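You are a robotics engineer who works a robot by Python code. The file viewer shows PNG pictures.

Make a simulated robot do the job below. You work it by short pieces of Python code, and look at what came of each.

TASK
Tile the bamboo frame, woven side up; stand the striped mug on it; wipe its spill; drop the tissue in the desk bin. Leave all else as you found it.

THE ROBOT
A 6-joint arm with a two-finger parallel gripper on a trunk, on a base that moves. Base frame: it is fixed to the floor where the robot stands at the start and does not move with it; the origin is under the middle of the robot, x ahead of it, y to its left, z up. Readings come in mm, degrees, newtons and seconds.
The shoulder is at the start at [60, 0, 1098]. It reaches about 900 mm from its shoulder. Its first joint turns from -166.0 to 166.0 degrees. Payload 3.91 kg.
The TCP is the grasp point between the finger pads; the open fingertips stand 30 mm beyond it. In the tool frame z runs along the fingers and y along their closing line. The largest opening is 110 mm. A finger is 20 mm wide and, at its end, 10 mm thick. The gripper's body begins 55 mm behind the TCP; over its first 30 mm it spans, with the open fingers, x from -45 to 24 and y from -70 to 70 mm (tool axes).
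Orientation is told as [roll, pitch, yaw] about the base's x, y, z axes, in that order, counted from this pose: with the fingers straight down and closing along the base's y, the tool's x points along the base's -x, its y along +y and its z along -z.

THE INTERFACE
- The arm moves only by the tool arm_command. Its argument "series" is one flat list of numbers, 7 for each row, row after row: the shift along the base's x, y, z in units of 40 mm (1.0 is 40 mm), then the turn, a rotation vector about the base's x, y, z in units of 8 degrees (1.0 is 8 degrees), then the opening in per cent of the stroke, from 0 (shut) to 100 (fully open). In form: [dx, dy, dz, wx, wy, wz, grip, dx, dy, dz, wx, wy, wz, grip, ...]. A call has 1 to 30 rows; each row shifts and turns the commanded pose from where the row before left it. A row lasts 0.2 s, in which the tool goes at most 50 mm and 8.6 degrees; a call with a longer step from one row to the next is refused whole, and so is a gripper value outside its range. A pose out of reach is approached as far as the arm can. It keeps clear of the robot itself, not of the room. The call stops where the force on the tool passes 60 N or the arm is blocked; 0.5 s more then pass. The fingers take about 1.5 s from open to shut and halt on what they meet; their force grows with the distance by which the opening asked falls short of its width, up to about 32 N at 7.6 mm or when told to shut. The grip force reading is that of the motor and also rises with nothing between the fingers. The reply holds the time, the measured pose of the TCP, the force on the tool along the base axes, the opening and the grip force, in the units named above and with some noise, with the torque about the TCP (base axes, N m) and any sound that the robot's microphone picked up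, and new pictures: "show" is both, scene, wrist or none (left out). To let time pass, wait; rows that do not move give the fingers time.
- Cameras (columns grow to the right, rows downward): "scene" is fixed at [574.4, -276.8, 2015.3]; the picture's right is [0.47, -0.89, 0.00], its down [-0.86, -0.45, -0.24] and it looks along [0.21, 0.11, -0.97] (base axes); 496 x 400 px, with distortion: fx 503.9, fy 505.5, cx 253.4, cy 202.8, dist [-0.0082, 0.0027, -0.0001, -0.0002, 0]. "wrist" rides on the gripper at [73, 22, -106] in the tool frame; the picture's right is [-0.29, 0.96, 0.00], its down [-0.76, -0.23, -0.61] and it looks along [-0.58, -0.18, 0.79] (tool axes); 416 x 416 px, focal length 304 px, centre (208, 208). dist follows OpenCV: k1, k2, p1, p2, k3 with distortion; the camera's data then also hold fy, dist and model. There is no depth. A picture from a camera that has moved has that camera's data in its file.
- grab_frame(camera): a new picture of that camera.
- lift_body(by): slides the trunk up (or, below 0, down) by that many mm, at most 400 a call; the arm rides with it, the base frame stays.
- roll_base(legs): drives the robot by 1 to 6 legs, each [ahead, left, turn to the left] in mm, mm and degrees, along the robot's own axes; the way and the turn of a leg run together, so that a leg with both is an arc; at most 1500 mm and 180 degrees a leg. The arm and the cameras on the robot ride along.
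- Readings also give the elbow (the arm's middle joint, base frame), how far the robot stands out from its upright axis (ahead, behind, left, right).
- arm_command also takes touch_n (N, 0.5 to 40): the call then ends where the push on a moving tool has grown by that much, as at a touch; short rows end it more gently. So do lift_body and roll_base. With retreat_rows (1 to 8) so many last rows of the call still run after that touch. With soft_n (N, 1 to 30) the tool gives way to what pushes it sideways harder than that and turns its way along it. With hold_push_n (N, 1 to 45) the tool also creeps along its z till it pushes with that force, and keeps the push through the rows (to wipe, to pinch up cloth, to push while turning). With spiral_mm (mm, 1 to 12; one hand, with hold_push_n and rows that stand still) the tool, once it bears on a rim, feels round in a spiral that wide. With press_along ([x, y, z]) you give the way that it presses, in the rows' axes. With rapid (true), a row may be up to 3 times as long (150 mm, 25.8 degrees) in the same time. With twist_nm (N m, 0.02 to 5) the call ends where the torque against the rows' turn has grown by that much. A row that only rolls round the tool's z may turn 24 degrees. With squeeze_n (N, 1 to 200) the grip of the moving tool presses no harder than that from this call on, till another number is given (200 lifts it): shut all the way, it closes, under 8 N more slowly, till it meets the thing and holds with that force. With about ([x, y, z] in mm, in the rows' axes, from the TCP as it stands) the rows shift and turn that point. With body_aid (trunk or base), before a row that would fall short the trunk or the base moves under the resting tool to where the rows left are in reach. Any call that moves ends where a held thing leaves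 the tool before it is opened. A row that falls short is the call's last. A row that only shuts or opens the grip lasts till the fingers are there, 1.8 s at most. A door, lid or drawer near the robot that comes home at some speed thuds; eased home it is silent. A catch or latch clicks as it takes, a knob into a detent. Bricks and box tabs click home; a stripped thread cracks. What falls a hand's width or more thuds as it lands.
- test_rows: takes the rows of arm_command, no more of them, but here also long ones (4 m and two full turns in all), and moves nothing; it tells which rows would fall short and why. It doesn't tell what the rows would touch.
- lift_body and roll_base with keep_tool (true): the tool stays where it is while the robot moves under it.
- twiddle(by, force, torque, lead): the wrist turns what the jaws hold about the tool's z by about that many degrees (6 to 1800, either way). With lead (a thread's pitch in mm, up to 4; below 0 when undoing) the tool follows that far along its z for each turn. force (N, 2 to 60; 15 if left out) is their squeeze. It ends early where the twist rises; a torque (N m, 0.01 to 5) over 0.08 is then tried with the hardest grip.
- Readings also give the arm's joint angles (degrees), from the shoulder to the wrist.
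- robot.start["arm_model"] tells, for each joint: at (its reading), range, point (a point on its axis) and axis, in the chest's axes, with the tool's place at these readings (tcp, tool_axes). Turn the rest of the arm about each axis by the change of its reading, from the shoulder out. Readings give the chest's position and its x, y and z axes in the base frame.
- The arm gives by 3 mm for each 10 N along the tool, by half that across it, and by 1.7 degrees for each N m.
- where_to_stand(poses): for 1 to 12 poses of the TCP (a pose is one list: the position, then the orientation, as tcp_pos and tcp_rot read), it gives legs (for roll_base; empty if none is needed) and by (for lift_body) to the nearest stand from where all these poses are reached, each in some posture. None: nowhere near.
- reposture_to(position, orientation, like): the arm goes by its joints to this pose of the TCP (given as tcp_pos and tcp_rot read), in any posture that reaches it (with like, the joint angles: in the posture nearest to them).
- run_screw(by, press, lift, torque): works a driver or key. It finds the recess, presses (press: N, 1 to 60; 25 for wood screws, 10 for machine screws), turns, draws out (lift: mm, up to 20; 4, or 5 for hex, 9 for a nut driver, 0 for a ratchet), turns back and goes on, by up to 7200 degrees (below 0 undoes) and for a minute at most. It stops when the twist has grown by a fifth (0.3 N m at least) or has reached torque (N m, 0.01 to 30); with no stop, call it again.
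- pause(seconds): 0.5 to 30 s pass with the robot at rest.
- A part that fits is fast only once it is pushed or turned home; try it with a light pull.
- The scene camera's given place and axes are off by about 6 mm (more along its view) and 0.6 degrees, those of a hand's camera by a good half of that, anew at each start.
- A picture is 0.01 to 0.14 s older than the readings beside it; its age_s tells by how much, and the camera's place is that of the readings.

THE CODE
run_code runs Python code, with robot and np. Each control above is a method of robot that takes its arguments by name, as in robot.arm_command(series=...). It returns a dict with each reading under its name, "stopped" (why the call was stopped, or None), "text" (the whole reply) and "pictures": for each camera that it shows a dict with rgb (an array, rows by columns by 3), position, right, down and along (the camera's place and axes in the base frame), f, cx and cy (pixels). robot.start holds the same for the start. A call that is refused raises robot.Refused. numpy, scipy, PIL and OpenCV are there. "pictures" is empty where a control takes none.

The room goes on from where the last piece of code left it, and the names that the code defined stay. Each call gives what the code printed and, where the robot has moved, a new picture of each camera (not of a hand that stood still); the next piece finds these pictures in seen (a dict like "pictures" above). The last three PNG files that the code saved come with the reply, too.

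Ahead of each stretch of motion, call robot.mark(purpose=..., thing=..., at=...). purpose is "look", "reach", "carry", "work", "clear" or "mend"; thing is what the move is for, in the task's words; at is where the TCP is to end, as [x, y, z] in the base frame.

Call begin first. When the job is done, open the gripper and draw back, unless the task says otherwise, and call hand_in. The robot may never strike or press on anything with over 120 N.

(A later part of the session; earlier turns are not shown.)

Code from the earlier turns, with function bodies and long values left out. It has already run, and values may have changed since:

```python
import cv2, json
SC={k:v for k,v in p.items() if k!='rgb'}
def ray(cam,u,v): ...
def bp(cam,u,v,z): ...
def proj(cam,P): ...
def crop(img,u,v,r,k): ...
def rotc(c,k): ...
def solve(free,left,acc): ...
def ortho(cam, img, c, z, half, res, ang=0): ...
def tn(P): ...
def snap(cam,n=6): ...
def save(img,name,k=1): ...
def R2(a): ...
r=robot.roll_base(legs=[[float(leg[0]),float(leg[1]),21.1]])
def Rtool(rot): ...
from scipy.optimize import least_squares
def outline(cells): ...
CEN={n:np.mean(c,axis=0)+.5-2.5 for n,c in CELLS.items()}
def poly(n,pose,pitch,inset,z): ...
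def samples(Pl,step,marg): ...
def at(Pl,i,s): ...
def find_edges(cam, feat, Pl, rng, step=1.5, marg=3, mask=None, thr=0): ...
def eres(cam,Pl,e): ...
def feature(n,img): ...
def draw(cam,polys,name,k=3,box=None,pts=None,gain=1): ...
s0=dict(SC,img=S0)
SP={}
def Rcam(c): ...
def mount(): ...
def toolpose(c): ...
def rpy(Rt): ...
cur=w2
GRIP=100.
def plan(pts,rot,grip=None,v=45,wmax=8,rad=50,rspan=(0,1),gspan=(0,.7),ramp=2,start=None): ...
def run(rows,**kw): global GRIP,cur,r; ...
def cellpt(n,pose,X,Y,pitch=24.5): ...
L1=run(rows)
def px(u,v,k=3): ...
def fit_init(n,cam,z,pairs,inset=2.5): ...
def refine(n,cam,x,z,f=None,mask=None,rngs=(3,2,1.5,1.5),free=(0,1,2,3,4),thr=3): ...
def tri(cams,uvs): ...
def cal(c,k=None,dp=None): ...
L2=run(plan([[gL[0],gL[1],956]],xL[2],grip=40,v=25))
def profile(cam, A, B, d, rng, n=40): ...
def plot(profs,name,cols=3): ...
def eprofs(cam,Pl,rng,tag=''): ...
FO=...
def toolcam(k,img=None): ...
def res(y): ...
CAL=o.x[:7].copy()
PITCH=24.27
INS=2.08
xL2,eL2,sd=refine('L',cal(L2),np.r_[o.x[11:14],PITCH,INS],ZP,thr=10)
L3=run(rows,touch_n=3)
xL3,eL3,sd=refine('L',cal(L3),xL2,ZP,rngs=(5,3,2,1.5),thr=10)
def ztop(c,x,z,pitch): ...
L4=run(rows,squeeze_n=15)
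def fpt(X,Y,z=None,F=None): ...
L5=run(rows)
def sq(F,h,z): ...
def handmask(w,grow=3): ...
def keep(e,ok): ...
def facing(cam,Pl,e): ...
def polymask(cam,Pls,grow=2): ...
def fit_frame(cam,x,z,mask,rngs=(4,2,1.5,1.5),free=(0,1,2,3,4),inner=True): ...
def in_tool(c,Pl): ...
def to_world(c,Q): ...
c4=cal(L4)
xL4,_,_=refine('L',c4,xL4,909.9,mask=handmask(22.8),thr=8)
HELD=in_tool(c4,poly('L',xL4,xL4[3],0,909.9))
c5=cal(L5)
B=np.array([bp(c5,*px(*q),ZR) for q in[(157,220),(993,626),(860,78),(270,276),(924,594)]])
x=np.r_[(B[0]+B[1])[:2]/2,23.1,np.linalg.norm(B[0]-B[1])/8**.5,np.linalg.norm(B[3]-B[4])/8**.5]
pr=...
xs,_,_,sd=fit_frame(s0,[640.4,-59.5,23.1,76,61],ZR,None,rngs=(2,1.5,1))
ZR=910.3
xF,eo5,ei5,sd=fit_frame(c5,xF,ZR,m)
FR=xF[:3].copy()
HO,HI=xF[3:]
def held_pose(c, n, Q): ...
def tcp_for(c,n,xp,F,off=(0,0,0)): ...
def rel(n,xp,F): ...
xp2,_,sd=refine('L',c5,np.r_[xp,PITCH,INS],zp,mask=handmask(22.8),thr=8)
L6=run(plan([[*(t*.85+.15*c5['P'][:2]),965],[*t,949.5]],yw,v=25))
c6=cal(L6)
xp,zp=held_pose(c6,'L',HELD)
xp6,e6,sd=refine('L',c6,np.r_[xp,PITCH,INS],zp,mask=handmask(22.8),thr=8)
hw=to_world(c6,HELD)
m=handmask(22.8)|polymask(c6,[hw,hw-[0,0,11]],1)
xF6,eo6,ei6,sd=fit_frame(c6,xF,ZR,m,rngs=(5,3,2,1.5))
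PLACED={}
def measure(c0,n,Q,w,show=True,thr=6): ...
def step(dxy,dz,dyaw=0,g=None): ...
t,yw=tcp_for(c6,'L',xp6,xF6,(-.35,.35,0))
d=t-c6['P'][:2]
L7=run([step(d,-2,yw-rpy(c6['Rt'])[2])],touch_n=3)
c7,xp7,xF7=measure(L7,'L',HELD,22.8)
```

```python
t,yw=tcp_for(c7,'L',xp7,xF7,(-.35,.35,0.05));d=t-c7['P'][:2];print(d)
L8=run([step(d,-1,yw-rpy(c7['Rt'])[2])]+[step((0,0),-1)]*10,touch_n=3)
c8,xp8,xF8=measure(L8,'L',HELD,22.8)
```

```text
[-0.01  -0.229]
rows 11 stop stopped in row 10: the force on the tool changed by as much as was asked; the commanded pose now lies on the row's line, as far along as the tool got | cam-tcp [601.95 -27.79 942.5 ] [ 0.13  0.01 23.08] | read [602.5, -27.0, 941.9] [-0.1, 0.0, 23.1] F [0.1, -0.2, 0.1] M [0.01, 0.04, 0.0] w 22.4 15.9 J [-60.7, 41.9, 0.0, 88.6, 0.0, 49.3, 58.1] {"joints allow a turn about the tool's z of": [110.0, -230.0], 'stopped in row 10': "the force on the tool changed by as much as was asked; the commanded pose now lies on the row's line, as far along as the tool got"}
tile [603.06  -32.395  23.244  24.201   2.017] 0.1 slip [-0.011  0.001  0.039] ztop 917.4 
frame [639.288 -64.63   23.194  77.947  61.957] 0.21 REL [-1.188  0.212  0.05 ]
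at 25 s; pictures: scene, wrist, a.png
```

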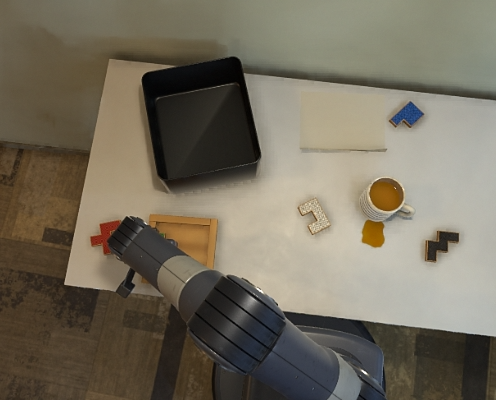

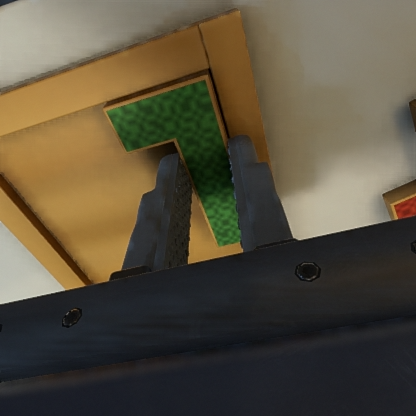

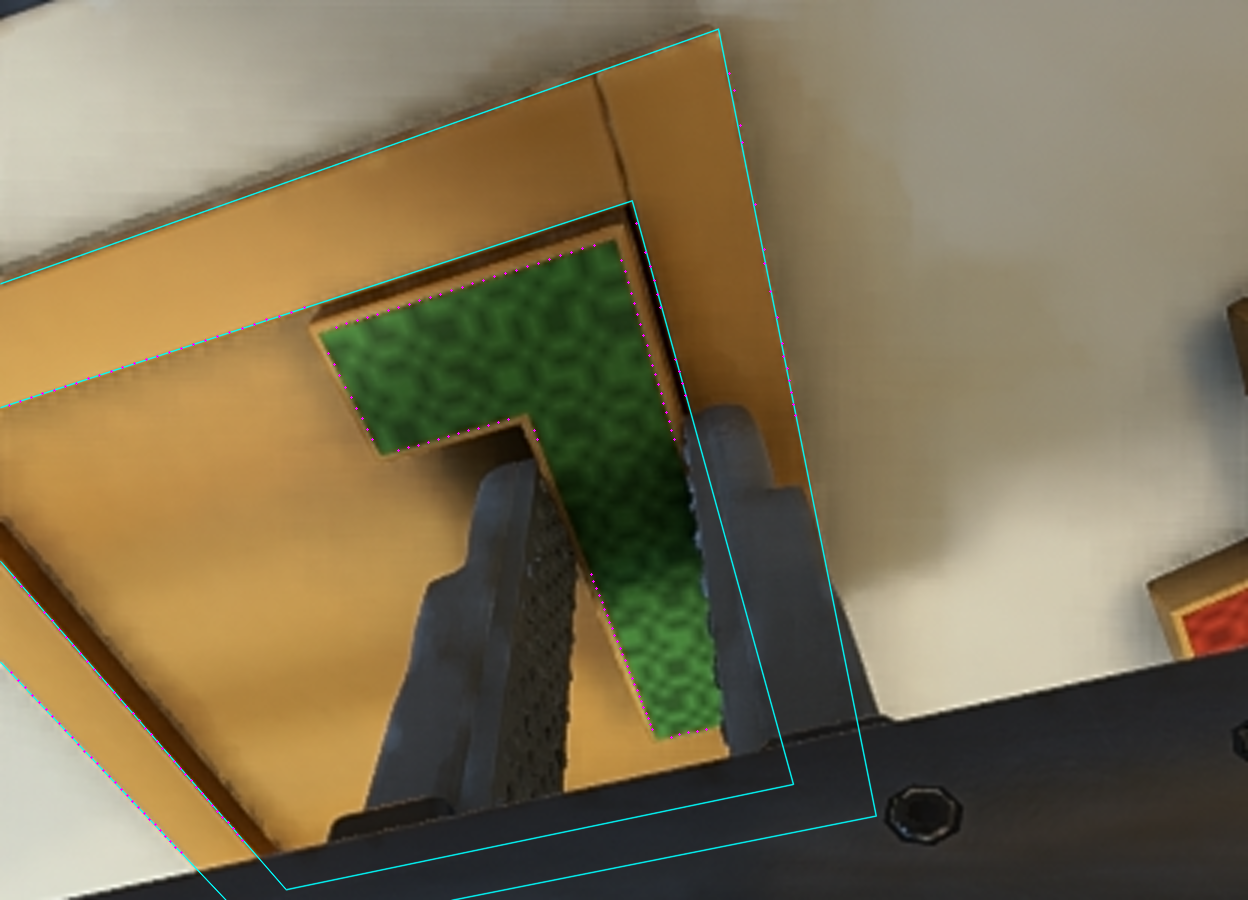

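```python
def s2w(u,v,z): return bp(SC,u,v,z)+[-6.5,-6,0]
def scene_pose(n): return np.r_[s2w(*proj(s0,[*SP[n][:2],890]),910)[:2],SP[n][2]-.3,PITCH,INS]
print('bin rim in frame axes',[R2(-np.radians(FR[2]))@(s2w(u,v,1028)[:2]-FR[:2]) for u,v in[(158,175),(165,181),(259,161)]])
ZP=909.8
xP=scene_pose('P');gP=cellpt('P',xP,4,1.25,PITCH);print(xP,gP)
P,_=toolpose(cur)
robot.mark(purpose='clear',thing='green L tile',at=[P[0],P[1],960])
L9=run([step((0,0),0,0,34)])
robot.mark(purpose='reach',thing='blue P tile',at=[*gP,935])
rows=plan([[P[0],P[1],1060],[820,-280,1065],[gP[0]-25,gP[1]+5,1060],[*gP,958]],xP[2]-90,grip=62,rad=70,rspan=(.1,.9),gspan=(.1,.6))
print(robot.test_rows(series=rows.ravel().tolist())['text'])
P1=run(rows)
xP1,e,sd=refine('P',cal(P1),xP,ZP,rngs=(8,5,3,2,1.5),mask=handmask(68),thr=10);print(xP1,sd)
draw(cal(P1),[poly('P',xP1,xP1[3],xP1[4],ZP)],'a.png',3,(0,0,416,300));
```

```text
bin rim in frame axes [array([131.649,  43.728]), array([120.146,  27.929]), array([ 177.796, -159.779])]
[1165.09  -380.299   69.376   24.27     2.08 ] [1165.371 -382.998]
rows 1 stop None | cam-tcp [602.31 -27.72 942.27] [ 0.12  0.03 23.09] | read [602.9, -26.8, 941.7] [-0.1, 0.0, 23.1] F [0.7, 0.2, 1.4] M [0.01, 0.02, 0.01] w 37.2 0.0 J [-60.6, 42.0, 0.0, 88.5, 0.0, 49.4, 58.0] {'mean force': [-0.11, -0.29, 0.94], "joints allow a turn about the tool's z of": [110.0, -230.0]}
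every row is in reach
rows 21 stop None | cam-tcp [1164.2  -382.26  957.88] [  0.02   0.05 -21.2 ] | read [1164.0, -383.5, 959.0] [0.1, 0.0, -21.2] F [0.7, -0.5, -0.1] M [0.03, -0.01, -0.01] w 67.3 0.2 J [11.9, 65.6, 0.0, 38.5, 0.1, 75.8, 29.8] {"joints allow a turn about the tool's z of": [140.0, -200.0]}
[1164.246 -380.988   69.948   24.217    2.081] 0.07776136424542851
at 31 s; pictures: scene, wrist, a.png
```

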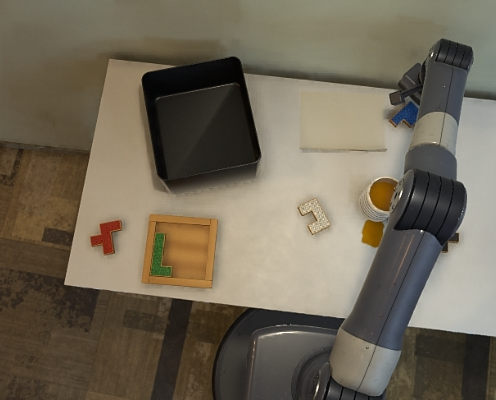

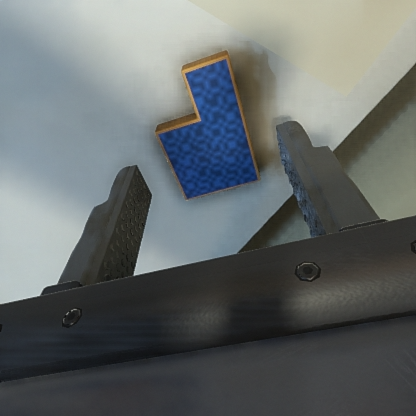

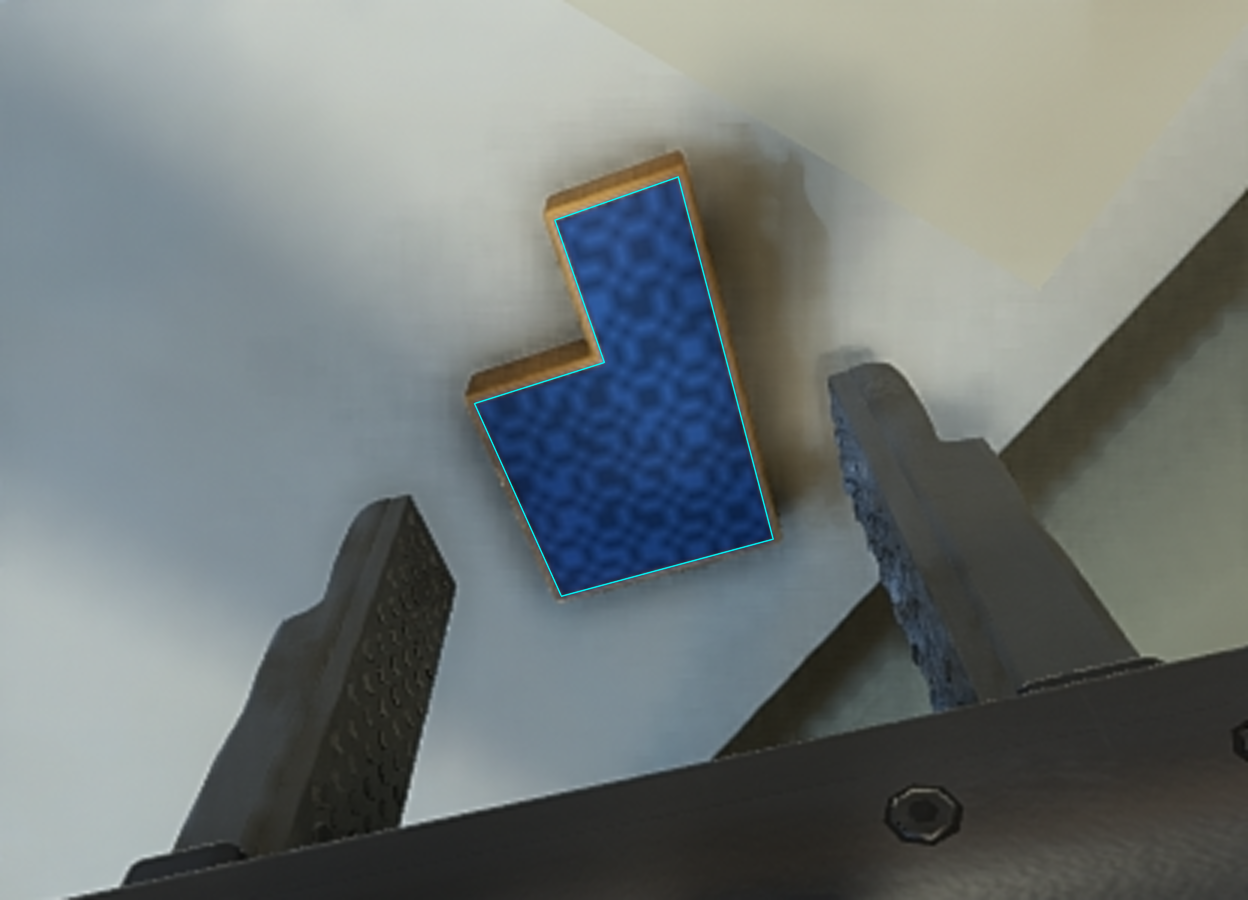

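```python
def norm(c,x,z,s=None):
    s=PITCH/x[3] if s is None else s;o=c['position'];P=o+(np.r_[x[:2],z]-o)*s
    return np.r_[P[:2],x[2],x[3]*s,x[4]*s],P[2]
def grasp(n,c0,x,XY,dyaw,w,depth=4.8):
    c=cal(c0);x,z=norm(c,x,ZP);g=cellpt(n,x,*XY,PITCH);print('top',z,'grasp',g)
    rows=plan([[*g,z+30-depth+9],[*g,z+30-depth]],x[2]+dyaw,v=10,ramp=1.5,grip=(w+12)/1.1,rspan=(0,.7))
    c1=run(np.vstack([rows,[0]*7,[0]*7]),squeeze_n=15);c=cal(c1)
    x1,e,sd=refine(n,c,x,z,rngs=(6,4,2,1.5),mask=handmask(r['width']),thr=6);x1,z1=norm(c,x1,z)
    print(x1,sd,'top above tips',z1-c['P'][2]+30)
    draw(c,[poly(n,x1,x1[3],x1[4],z1)],'g.png',3,(0,0,416,300),pts=e['q'])
    return c1,in_tool(c,poly(n,x1,PITCH,0,z1)),z1-c['P'][2]+30
P2,HELD,dep=grasp('P',P1,xP1,(4,1.25),-90,47.4)
assert 45<r['width']<49 and 3.5<dep<6.5
FR=np.array([637.8,-63.9,23.15])
robot.mark(purpose='carry',thing='blue P tile',at=fpt(36.4,-30.3,941).tolist())
P,_=toolpose(cur)
rows=plan([[P[0]-5,P[1],1070],[790,-250,1070],fpt(10,-45,1020)],FR[2]-90,rad=90,rspan=(.15,.95))
print(robot.test_rows(series=rows.ravel().tolist())['text'])
P3=run(rows);save(P3['img'],'w.png',3)
```

```text
top 909.4713558888768 grasp [1164.684 -383.778]
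rows 6 stop None | cam-tcp [1164.98 -383.67  935.31] [ -0.24  -0.21 -19.95] | read [1164.8, -384.3, 935.0] [-0.3, -0.4, -19.9] F [0.7, -1.1, -0.6] M [0.0, -0.01, 0.01] w 47.2 12.2 J [11.8, 67.4, 0.0, 39.2, -0.4, 73.3, 28.8] {'mean force': [0.03, -0.53, -0.33], "joints allow a turn about the tool's z of": [140.0, -200.0]}
[1164.88  -381.09    70.163   24.27     2.075] 0.15496463975835031 top above tips 5.800621258717797
every row is in reach
rows 18 stop None | cam-tcp [ 667.15 -101.7  1019.38] [  0.18   0.24 -66.83] | read [667.5, -101.6, 1018.6] [0.1, 0.2, -66.8] F [0.4, -0.3, 0.6] M [-0.02, 0.03, 0.0] w 46.7 15.8 J [-49.8, 27.0, 0.0, 96.9, 0.0, 55.9, 137.1] {"joints allow a turn about the tool's z of": [30.0, -310.0]}
at 38 s; pictures: scene, wrist, g.png, w.png
```

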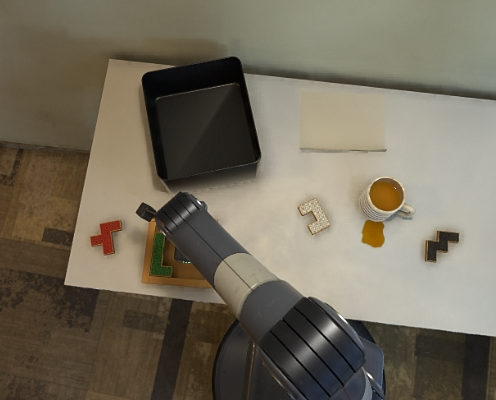

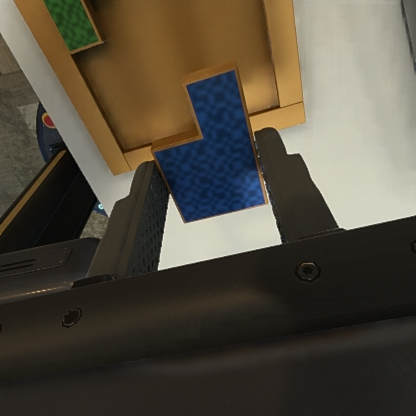

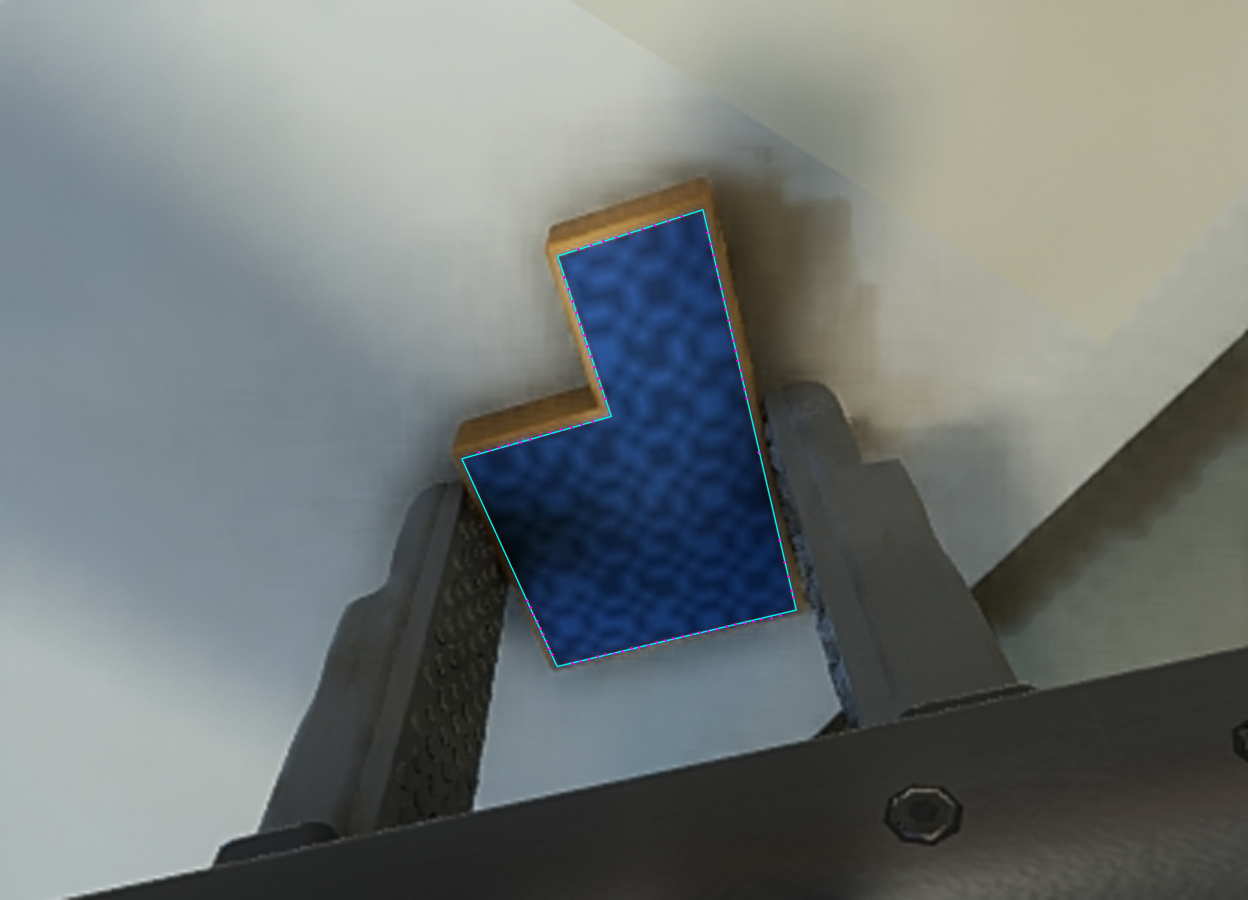

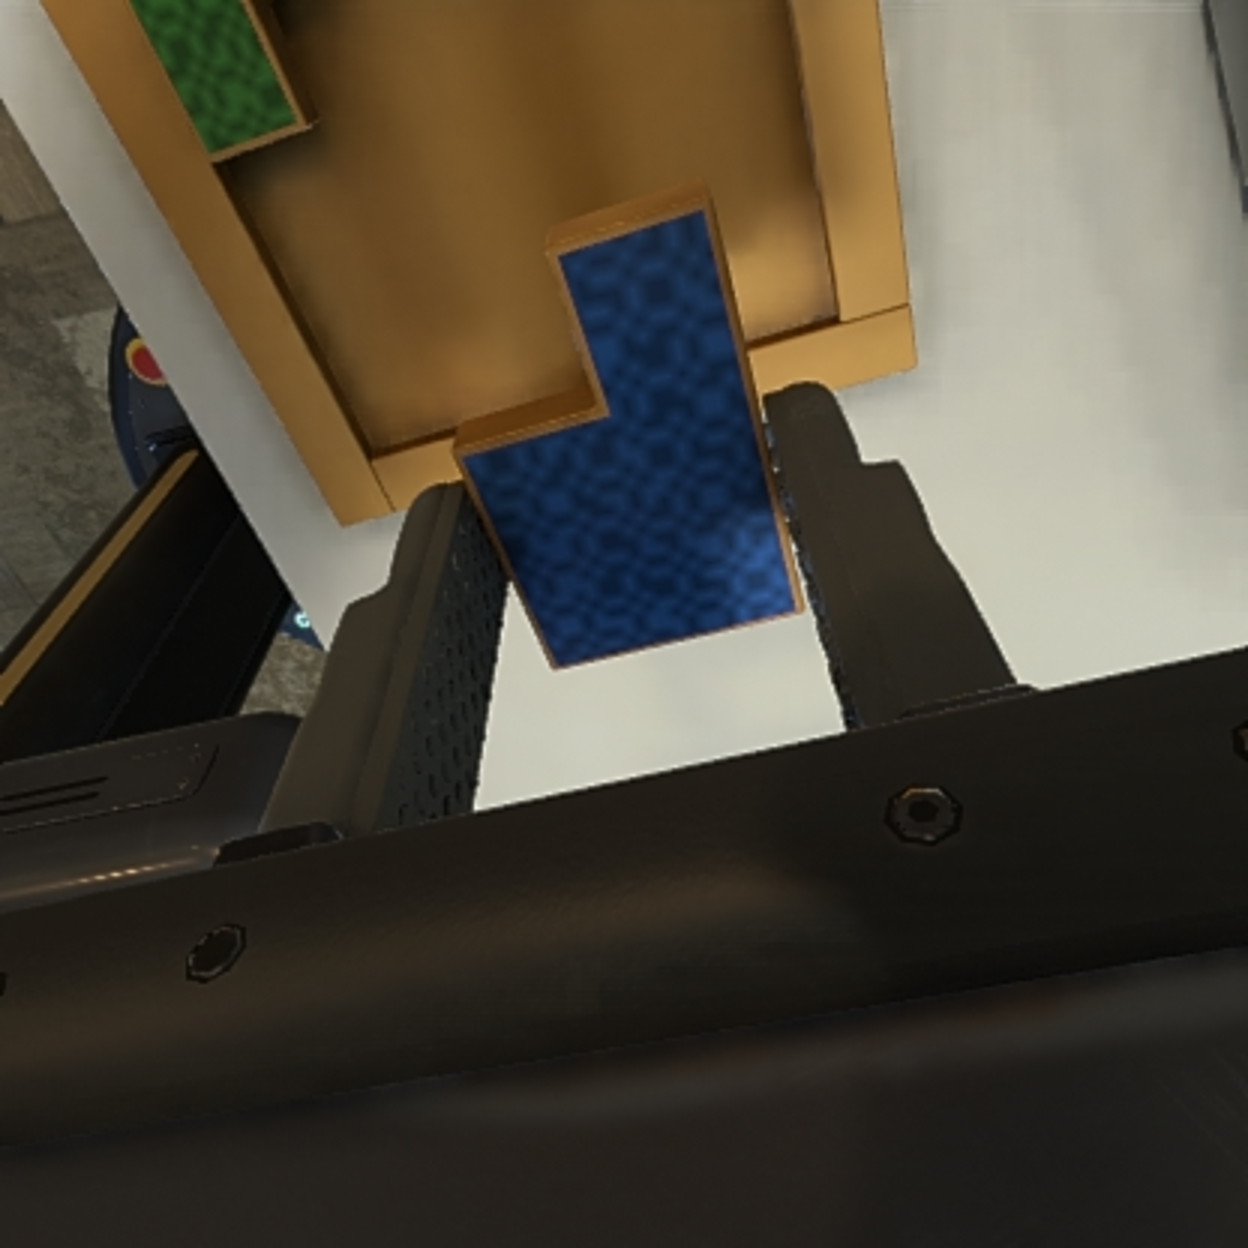

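```python
def measure(c0,n,Q,w,show=True,thr=6,rng0=5):
    c=cal(c0);hm=handmask(w)
    xp,zp=held_pose(c,n,Q)
    x1,e,sd=refine(n,c,np.r_[xp,PITCH,INS],zp,mask=hm,thr=thr,rngs=(2,1.5,1.2))
    hw=poly(n,x1,x1[3],0,zp);m0=hm|polymask(c,[hw,hw-[0,0,5],hw-[0,0,11]],1)
    xf=np.r_[FR,HO,HI]
    for rngs in((rng0,4,3,2),(2,1.5,1.2)):
        pm=[poly(k,np.r_[fpt(*(CEN[k]*PITCH+v[:2]),F=xf),xf[2]+v[2]],PITCH,0,ZR+dz) for k,v in PLACED.items() for dz in(0,5)]
        m=m0|polymask(c,pm,2)
        xf,eo,ei,sd2=fit_frame(c,xf,ZR,m,rngs=rngs)
    xn,zn=norm(c,x1,zp);fn,zf=norm(c,xf,ZR,(HO+HI)/(xf[3]+xf[4]))
    c0['ed']=dict(held=(n,e),eo=eo,ei=ei,pl={});pts=[eo['q'],ei['q'],e['q']]
    print('tile',xn,round(sd,2),'slip',x1[:3]-xp,'ztop',round(zn,1),'\nframe',fn,round(sd2,2),'zrim',round(zf,1),'\nREL',rel(n,xn,fn),'top over rim',round(zn-zf,2))
    for k,v in PLACED.items():
        x0=np.r_[fpt(*(CEN[k]*PITCH+v[:2]),F=fn),fn[2]+v[2],PITCH,INS]
        try:
            xk,ek,sk=refine(k,c,x0,zf+UP,mask=m0,thr=thr,rngs=(2,1.5,1.2),free=(0,1,2))
            print('  placed',k,rel(k,xk,fn),round(sk,2),np.bincount(ek['i']));c0['ed']['pl'][k]=ek;pts.append(ek['q'])
        except Exception as ex: print('  placed',k,'not seen')
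    if show: draw(c,[sq(xf,xf[3],ZR),sq(xf,xf[4],ZR)],'a.png',3.5 and 3,(0,0,416,300),pts=np.vstack(pts))
    return c,xn,fn,zn-zf
UP=4.8
HELD_L=in_tool(c4,poly('L',xL4,xL4[3],0,909.9))
for v in(L5,L6,L7,L8): measure(v,'L',HELD_L,22.8,show=False)
PLACED['L']=np.array([-.4,.3,.05])
c,xn,fn,dz=measure(P3,'P',HELD,47,rng0=7)
```

```text
tile [614.973 -73.596  23.232  24.27    2.065] 0.11 slip [ 0.095  0.033 -0.002] ztop 973.8 
frame [637.124 -63.591  23.206  77.164  61.263] 0.2 zrim 910.3 
REL [ -4.885 -44.153   0.027] top over rim 63.45
tile [602.432 -29.75   23.285  24.27    2.001] 0.1 slip [-0.041 -0.01   0.079] ztop 924.0 
frame [637.997 -63.959  23.098  77.062  61.366] 0.22 zrim 910.3 
REL [0.123 1.733 0.187] top over rim 13.7
tile [603.538 -31.165  23.202  24.27    2.013] 0.1 slip [-0.023 -0.008  0.053] ztop 922.0 
frame [638.283 -64.132  23.008  77.067  61.361] 0.21 zrim 910.8 
REL [0.32  0.238 0.194] top over rim 11.23
tile [603.276 -32.378  23.244  24.27    2.023] 0.1 slip [-0.011  0.001  0.039] ztop 917.0 
frame [638.11  -64.348  23.208  77.119  61.309] 0.19 zrim 911.7 
REL [-0.001 -0.576  0.035] top over rim 5.3
tile [668.691 -99.367  22.693  24.27    2.076] 0.33 slip [-0.256 -0.353 -0.598] ztop 996.3 
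frame [637.957 -63.307  23.166  77.149  61.278] 0.2 zrim 910.9 
REL [-24.762 -16.119  -0.473] top over rim 85.48
numpy/_core/_methods.py:222: RuntimeWarning: Degrees of freedom <= 0 for slice
  ret = _var(a, axis=axis, dtype=dtype, out=out, ddof=ddof,
numpy/_core/_methods.py:180: RuntimeWarning: invalid value encountered in divide
  arrmean = um.true_divide(arrmean, div, out=arrmean,
numpy/_core/_methods.py:214: RuntimeWarning: invalid value encountered in scalar divide
  ret = ret.dtype.type(ret / rcount)
  placed L [ -0.616 268.436   0.099] nan []
at 38 s; pictures: a.png
```

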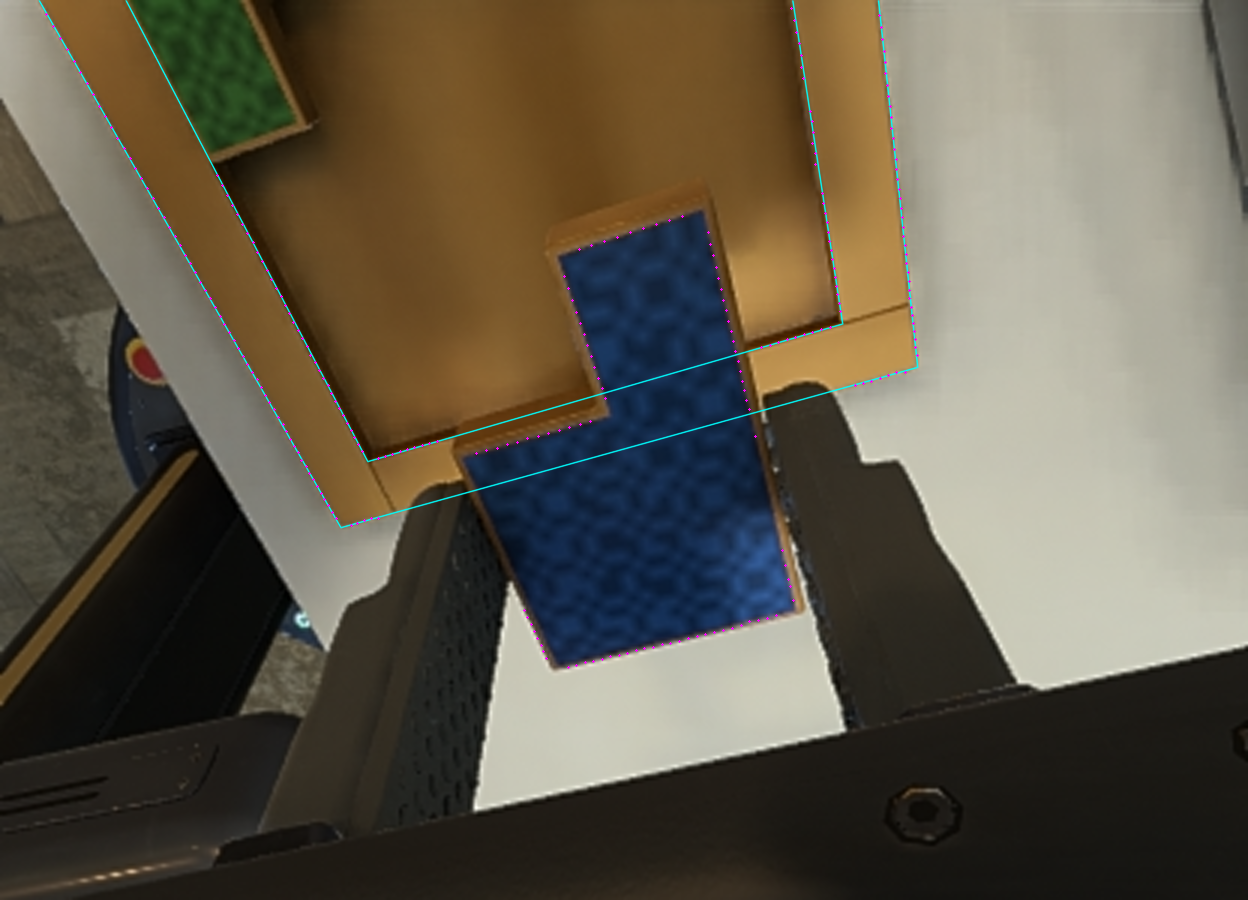

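```python
def refine(n,cam,x,z,f=None,mask=None,rngs=(3,2,1.5,1.5),free=(0,1,2,3,4),thr=3):
    f=feature(n,cam['img']) if f is None else f;x=np.array(x,float);free=list(free);x0=x.copy();sg=np.array([8,8,8,1.5,1.5])
    def full(y): xx=x.copy();xx[free]=y;return xx
    for rng in rngs:
        e=find_edges(cam,f,poly(n,x,x[3],x[4],z),rng,mask=mask,thr=thr)
        o=least_squares(lambda y:np.r_[eres(cam,poly(n,full(y),full(y)[3],full(y)[4],z),e),(full(y)-x0)/sg],x[free],loss='soft_l1',f_scale=.2);x=full(o.x)
    return x,e,np.std(o.fun)
c,xn,fn,dz=measure(P3,'P',HELD,47,show=False)
TV=[]
for n,v,x,w in[('L',L1,xL2,66),('L',L2,xL2,44),('L',L3,xL3,44),('P',P1,xP1,67),('P',P2,xP1,47)]:
    x,e,sd=refine(n,cal(v),x,910,mask=handmask(w),thr=8,rngs=(5,3,2,1.2));TV.append((n,v,e,x))
FV=[L5,L6,L7,L8,P3]
def bundle():
    y0=np.r_[CAL,1.4,PITCH,910,HO,HI,ZR,FR,np.concatenate([np.r_[t[3][:3],2.05] for t in TV]),np.zeros(6*(len(TV)+len(FV)))];nb=16+4*len(TV)
    def res(y):
        k=y[:7];pad,pitch,zp,ho,hi,zr=y[7:13];F=y[13:16];out=[k[:3]/3.5,k[3:6]/.4,[k[6]/2,pad/1.5,(pitch-24.27)/.25,(ho-77)/.6]]
        t=toolcam(k);out+=[(proj(t,[a,b+np.sign(b)*pad,30])-q)/.8 for (a,b),q in FO];first={}
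        for j,(n,v,e,_) in enumerate(TV):
            x=y[16+4*j:20+4*j];dp=y[nb+6*j:nb+6*j+6]
            if n in first: out.append((x[:3]-first[n])/(.5 if v['r']['finger_force']>5 else .02))
            else: first[n]=x[:3]
            out+=[dp[:3]/.7,dp[3:]/.12,eres(cal(v,k,dp),poly(n,x,pitch,x[3],zp),e)/.35]
        for j,v in enumerate(FV):
            dp=y[nb+6*(j+len(TV)):][:6];c=cal(v,k,dp)
            out+=[dp[:3]/.7,dp[3:]/.12,eres(c,sq(F,ho,zr),v['ed']['eo'])/.9,eres(c,sq(F,hi,zr),v['ed']['ei'])/.9]
        return np.concatenate(out)
    o=least_squares(res,y0,loss='soft_l1',f_scale=2);sd=np.sqrt(np.diag(np.linalg.inv(o.jac.T@o.jac)))
    print(o.x[:16],'\n',sd[:16],'\n',o.x[nb:].reshape(-1,6));return o.x
print(CAL);yb=bundle()
```

```text
tile [668.692 -99.36   22.696  24.27    2.077] 0.32 slip [-0.255 -0.349 -0.595] ztop 996.3 
frame [637.957 -63.307  23.166  77.149  61.278] 0.2 zrim 910.9 
REL [-24.758 -16.113  -0.47 ] top over rim 85.48
  placed L [-0.155  0.3    0.195] 0.08 [ 0 10  0  0  0 14]
[-0.381 -1.805  3.121 -0.408 -0.359 -0.11  -1.092]
[ -0.739  -1.136   3.858  -0.144  -0.364  -0.03   -1.206   1.276  24.392 909.138  76.8    61.006 911.312 637.675 -63.954  23.076] 
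 [0.562 0.418 0.923 0.105 0.077 0.187 0.84  0.275 0.198 1.554 0.372 0.298 1.044 0.555 0.369 0.197] 
 [[ 0.013  0.274 -0.309  0.035  0.009  0.029]
 [-0.742 -0.616 -0.446  0.023 -0.007  0.02 ]
 [ 0.724  0.302  0.776  0.01  -0.02  -0.048]
 [ 0.222 -0.     0.767  0.031 -0.05   0.01 ]
 [-0.222  0.    -0.699 -0.021  0.132 -0.01 ]
 [ 0.559  0.036  0.582 -0.004 -0.012 -0.057]
 [-0.016  0.011  0.366 -0.017 -0.064  0.024]
 [-0.321  0.097 -0.051 -0.002 -0.036  0.086]
 [-0.145  0.269 -0.862  0.034  0.006  0.004]
 [-0.046 -0.427 -0.107 -0.     0.022 -0.05 ]]
at 38 s; pictures: none, as the robot has not moved
```

```python
CAL=yb[:7].copy();PITCH=24.35
c=cal(L6)
x=scene_pose('F');x[:2]+=[1.5,0]
xr,e,sd=refine('F',c,x,909.5,rngs=(8,5,3,2,1.5),mask=handmask(22.8),thr=10,free=(0,1,2));print(xr,sd,np.bincount(e['i']))
draw(c,[poly('F',xr,PITCH,INS,909.5),poly('F',xr,PITCH,.55,899.5)],'b.png',8,(350,75,416,230));
def wall(c,A,B,rng=(-16,4,.05)):
    return profile(c,np.array(A),np.array(B),[0,0,1],rng)
pr=[];Pl=poly('F',xr,PITCH,.55,909.5)
for i in range(len(Pl)):
    A,B=Pl[i],Pl[(i+1)%len(Pl)];q=proj(c,(A+B)/2)
    t=(B-A)/np.linalg.norm(B-A);v=c['position']-A;tan=(t[1]*v[0]-t[0]*v[1])/v[2]
    if q[0]<412 and tan>0: pr.append((f'F{i} {tan:.2f}',wall(c,A,B)))
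c=cal(P1);x,e,sd=refine('P',c,xP1,909.5,mask=handmask(67),thr=8);x,z=norm(c,x,909.5);Pl=poly('P',x,PITCH,.55,z)
for i in range(len(Pl)):
    A,B=Pl[i],Pl[(i+1)%len(Pl)];t=(B-A)/np.linalg.norm(B-A);v=c['position']-A;tan=(t[1]*v[0]-t[0]*v[1])/v[2]
    if tan>0.1: pr.append((f'P{i} {tan:.2f}',wall(c,A,B)))
c4=cal(L4);x,_,_=refine('L',c4,xL4,909.9,mask=handmask(22.8),thr=8);x,z=norm(c4,x,909.9);HELD_L=in_tool(c4,poly('L',x,PITCH,0,z));print('depth L',z-c4['P'][2]+30)
pl=PLACED.pop('L');c,xn,fn,dz=measure(L8,'L',HELD_L,22.8,show=False);PLACED['L']=pl
zf=held_pose(c,'L',HELD_L)[1]-dz
pr.append(('frame right wall',wall(c,fpt(-20,-fn[4],zf,fn),fpt(50,-fn[4],zf,fn))))
plot(pr,'a.png')
```

```text
[588.402  94.939 -44.021  24.35    2.08 ] 0.6800412283289936 [ 0  0  0  7 10  6]
depth L 3.846960208213318
tile [603.836 -32.253  23.199  24.35    2.008] 0.09 slip [-0.02   0.005  0.051] ztop 916.0 
frame [638.293 -64.311  23.113  77.122  61.306] 0.21 zrim 911.7 
REL [ 0.373 -0.819  0.086] top over rim 4.32
at 38 s; pictures: b.png, a.png
```

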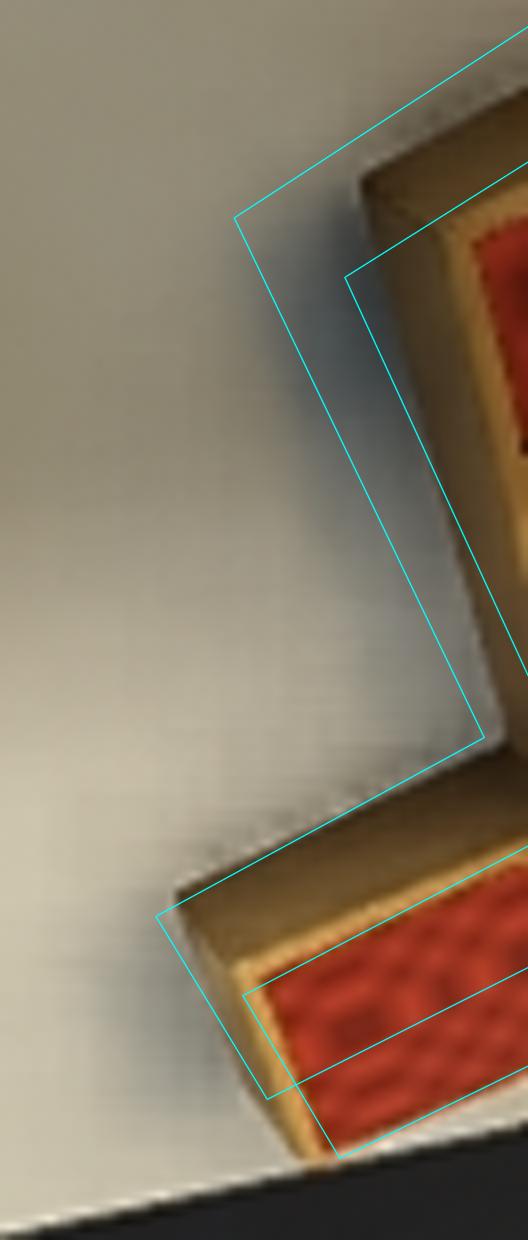

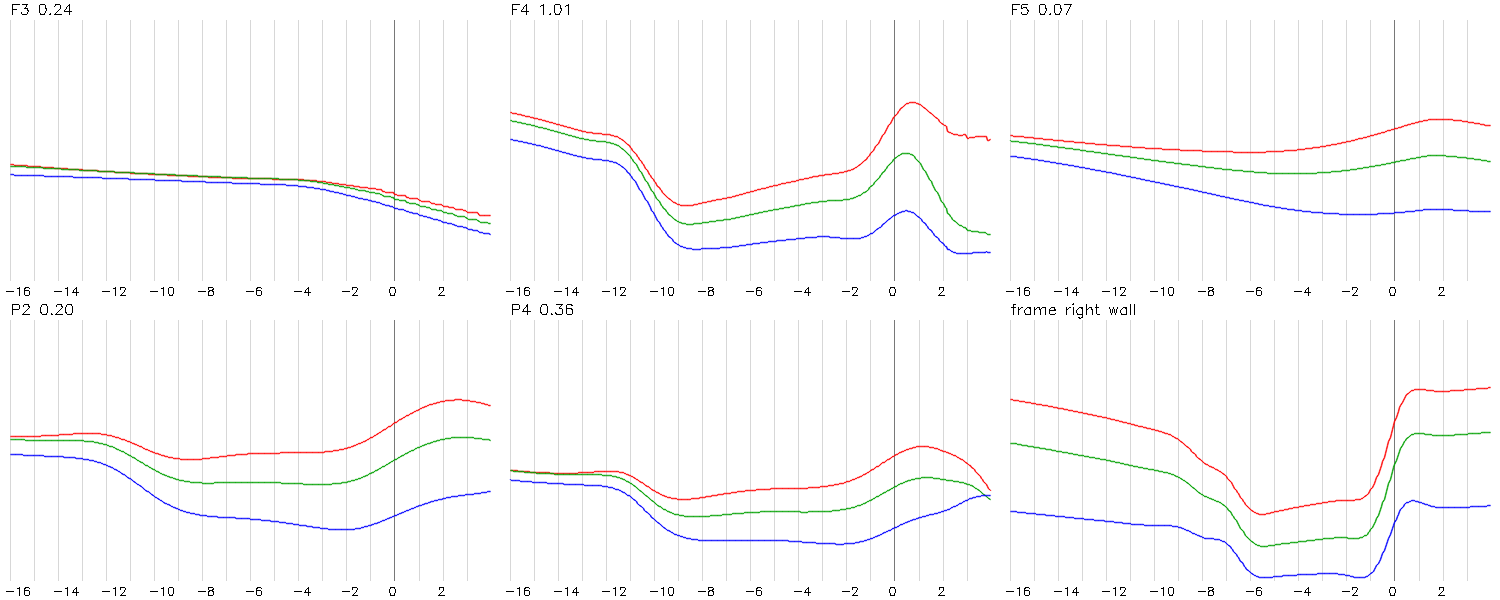

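```python
ZP=908.8;ZR=911.;UP=3.9;HO,HI=77.15,61.28;FR=np.array([637.9,-63.9,23.1]);PLACED['L']=np.array([0,-.3,.1])
c=cal(P2);x,_,_=refine('P',c,TV[4][3],ZP,mask=handmask(47),thr=8);x,z=norm(c,x,ZP);HELD=in_tool(c,poly('P',x,PITCH,0,z));print('depth',z-c['P'][2]+30)
c,xn,fn,dz=measure(P3,'P',HELD,47,show=False)
xp,zp=held_pose(c,'P',HELD)
OFF={'P':(.25,-.2,0)}
t,yw=tcp_for(c,'P',xp,fn,OFF['P']);zt=c['P'][2]-(zp-ZR-13);print(t,yw,zt)
P4=run(plan([[*(t*.85+.15*c['P'][:2]),zt+18],[*t,zt]],yw,v=25))
c,xn,fn,dz=measure(P4,'P',HELD,47)
```

```text
depth 4.907407114818511
tile [668.838 -99.847  22.633  24.35    2.097] 0.33 slip [-0.263 -0.353 -0.593] ztop 995.4 
frame [637.638 -63.687  23.136  77.152  61.278] 0.18 zrim 910.5 
REL [-24.477 -16.29   -0.502] top over rim 84.94
  placed L [-0.203 -0.849  0.124] 0.08 [ 9 11  0  0  0 15]
[683.21  -76.952] -66.91628276660245 949.0187995083189
rows 6 stop None | cam-tcp [681.88 -77.41 948.54] [  0.04  -0.   -66.76] | read [681.2, -77.2, 948.8] [0.0, 0.0, -66.7] F [-0.4, 0.1, 0.3] M [0.02, 0.0, 0.0] w 46.7 15.0 J [-49.1, 38.1, 0.0, 94.3, 0.0, 47.5, 136.4] {"joints allow a turn about the tool's z of": [30.0, -310.0]}
tile [683.905 -75.925  23.287  24.35    2.078] 0.18 slip [ 0.002 -0.034 -0.003] ztop 923.5 
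frame [637.681 -63.107  23.285  77.212  61.218] 0.31 zrim 910.6 
REL [-1.568 -0.826  0.002] top over rim 12.86
  placed L [ 0.23  -1.121 -0.223] 0.06 [ 7 10 43]
at 39 s; pictures: scene, wrist, a.png
```

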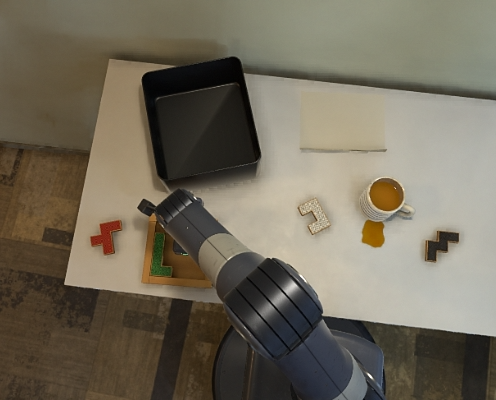

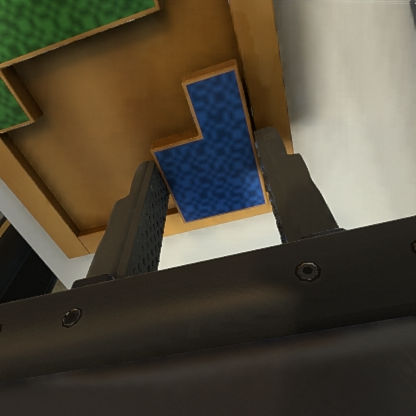

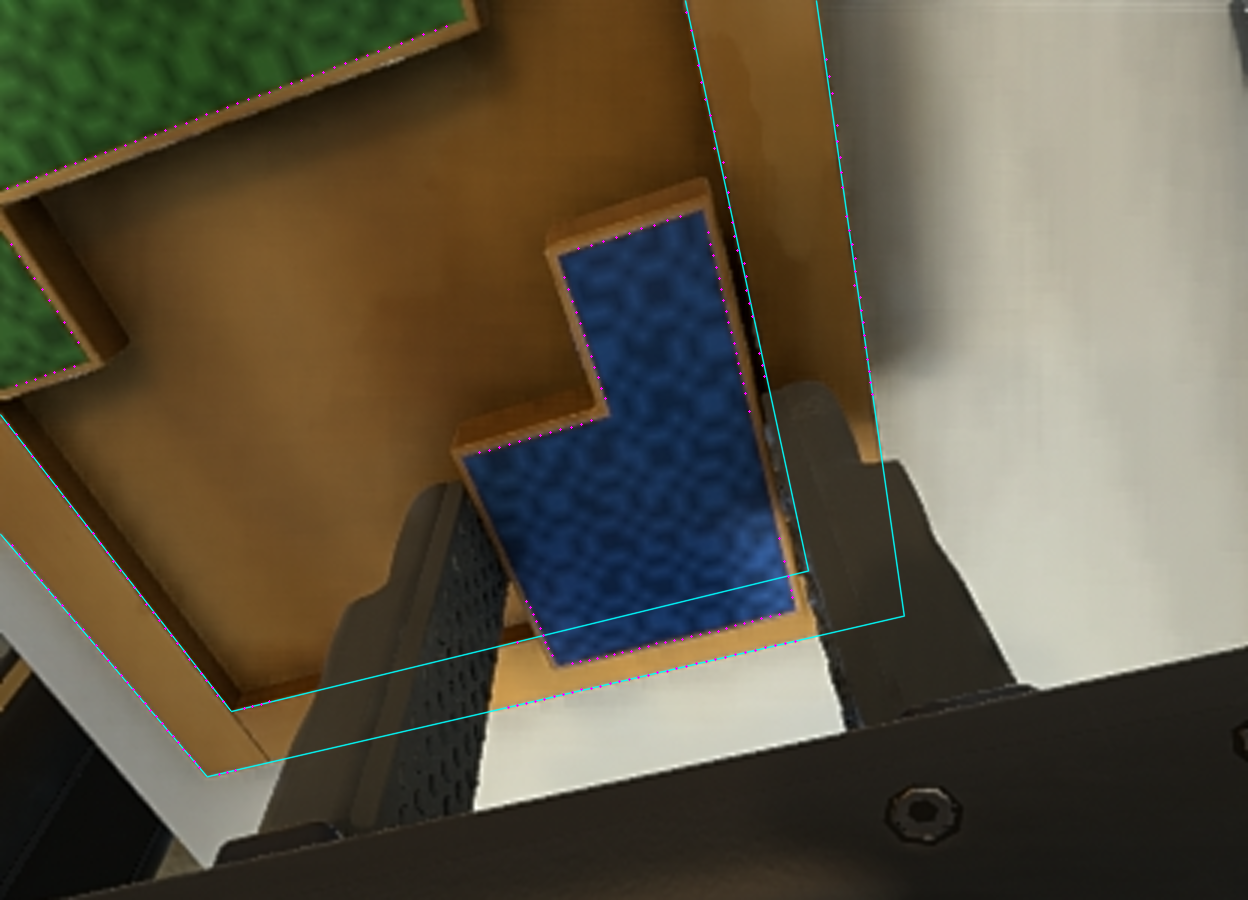

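```python
def adjust(n,c,xn,fn,off,down,touch=3):
    t,yw=tcp_for(c,n,xn,fn,off);d=t-c['P'][:2];print('corr',d,yw-rpy(c['Rt'])[2])
    k=max(1,int(np.ceil(down/1.2)))
    return run([step(d,-down/k,yw-rpy(c['Rt'])[2])]+[step((0,0),-down/k)]*(k-1),touch_n=touch)
PLACED['L']=np.array([0.1,-.9,0])
P5=adjust('P',c,xn,fn,(.15,0,0),dz-11.2)
c,xn,fn,dz=measure(P5,'P',HELD,47)
```

```text
corr [1.251 1.438] -0.0016657629585949962
rows 2 stop None | cam-tcp [683.52 -75.2  948.14] [  0.08  -0.02 -66.71] | read [683.3, -75.9, 947.1] [0.1, 0.0, -66.7] F [0.5, 0.5, 0.0] M [0.02, 0.01, -0.03] w 46.7 16.0 J [-49.0, 38.4, 0.0, 93.9, 0.0, 47.5, 136.3] {"joints allow a turn about the tool's z of": [30.0, -310.0]}
tile [685.568 -73.74   23.339  24.35    2.074] 0.19 slip [ 0.004 -0.037 -0.007] ztop 923.1 
frame [637.709 -62.903  23.364  77.192  61.238] 0.29 zrim 911.6 
REL [ 0.677  0.292 -0.025] top over rim 11.5
  placed L [ 0.256 -1.157 -0.235] 0.13 [ 6  8 41  1]
at 40 s; pictures: scene, wrist, a.png
```

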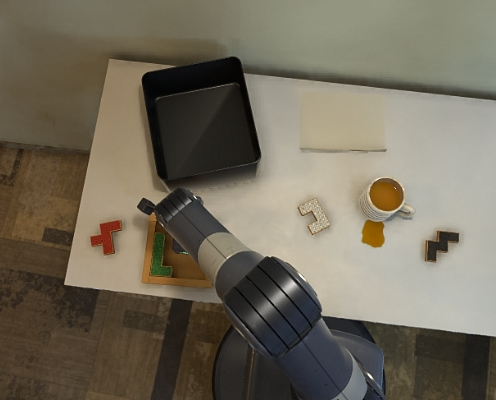

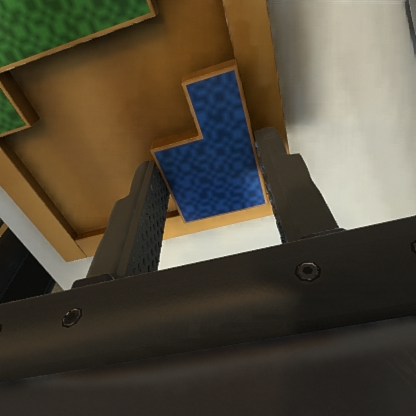

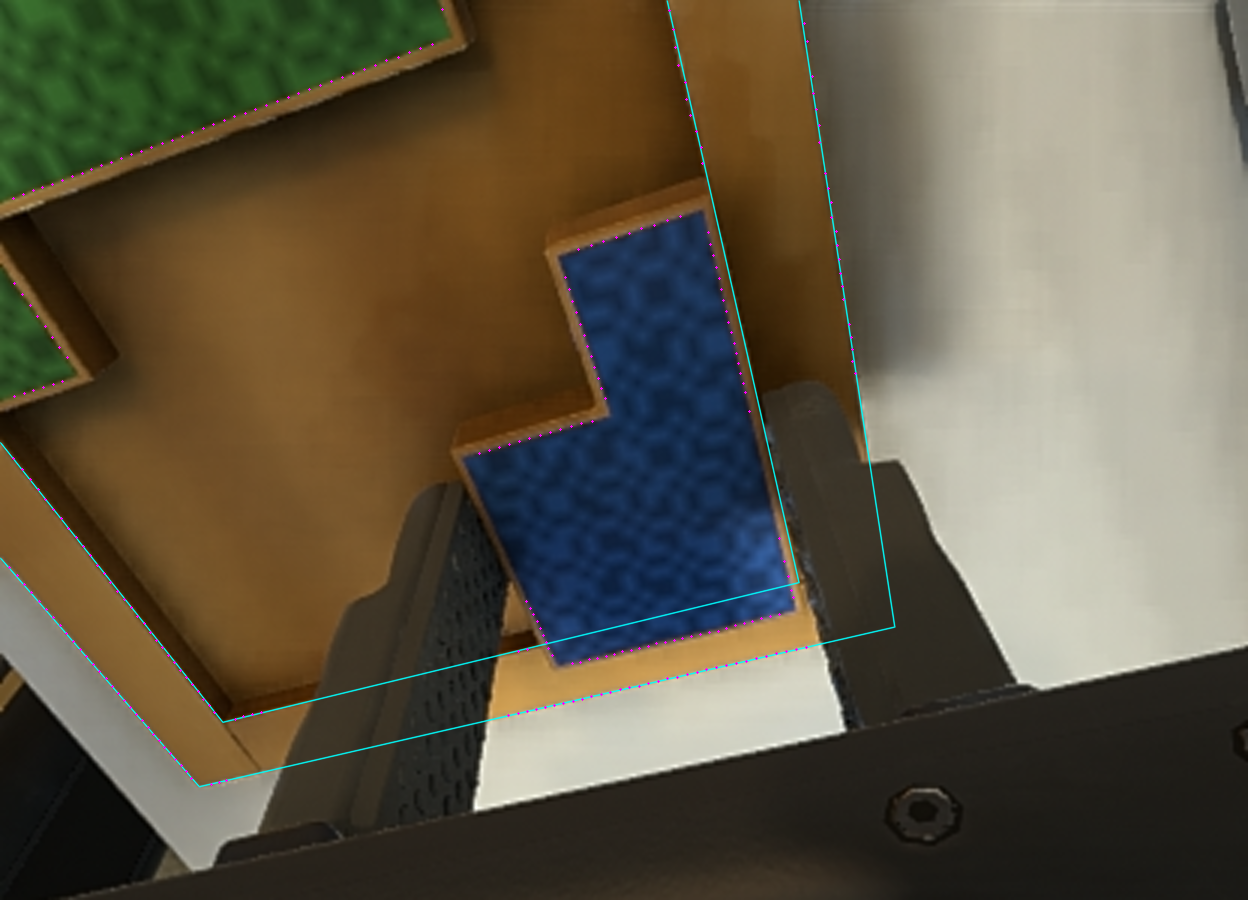

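```python
P6=adjust('P',c,xn,fn,(0,0,0),dz-7)
c,xn,fn,dz=measure(P6,'P',HELD,47)
```

```text
corr [-0.505 -0.537] 0.025424471031527673
rows 4 stop None | cam-tcp [683.1  -76.4  942.25] [  0.03   0.08 -66.83] | read [681.6, -75.2, 943.4] [0.1, 0.0, -66.7] F [1.0, 0.8, -1.3] M [0.0, 0.01, 0.01] w 46.7 16.1 J [-49.0, 39.0, 0.0, 94.2, 0.0, 46.7, 136.3] {"joints allow a turn about the tool's z of": [30.0, -310.0]}
tile [685.129 -74.986  23.215  24.35    2.059] 0.16 slip [ 0.005 -0.008 -0.004] ztop 917.0 
frame [637.587 -63.094  23.272  77.179  61.251] 0.25 zrim 910.6 
REL [ 0.016 -0.488 -0.056] top over rim 6.42
  placed L [ 0.366 -1.275 -0.284] 0.07 [ 5  6 39]
at 41 s; pictures: scene, wrist, a.png
```

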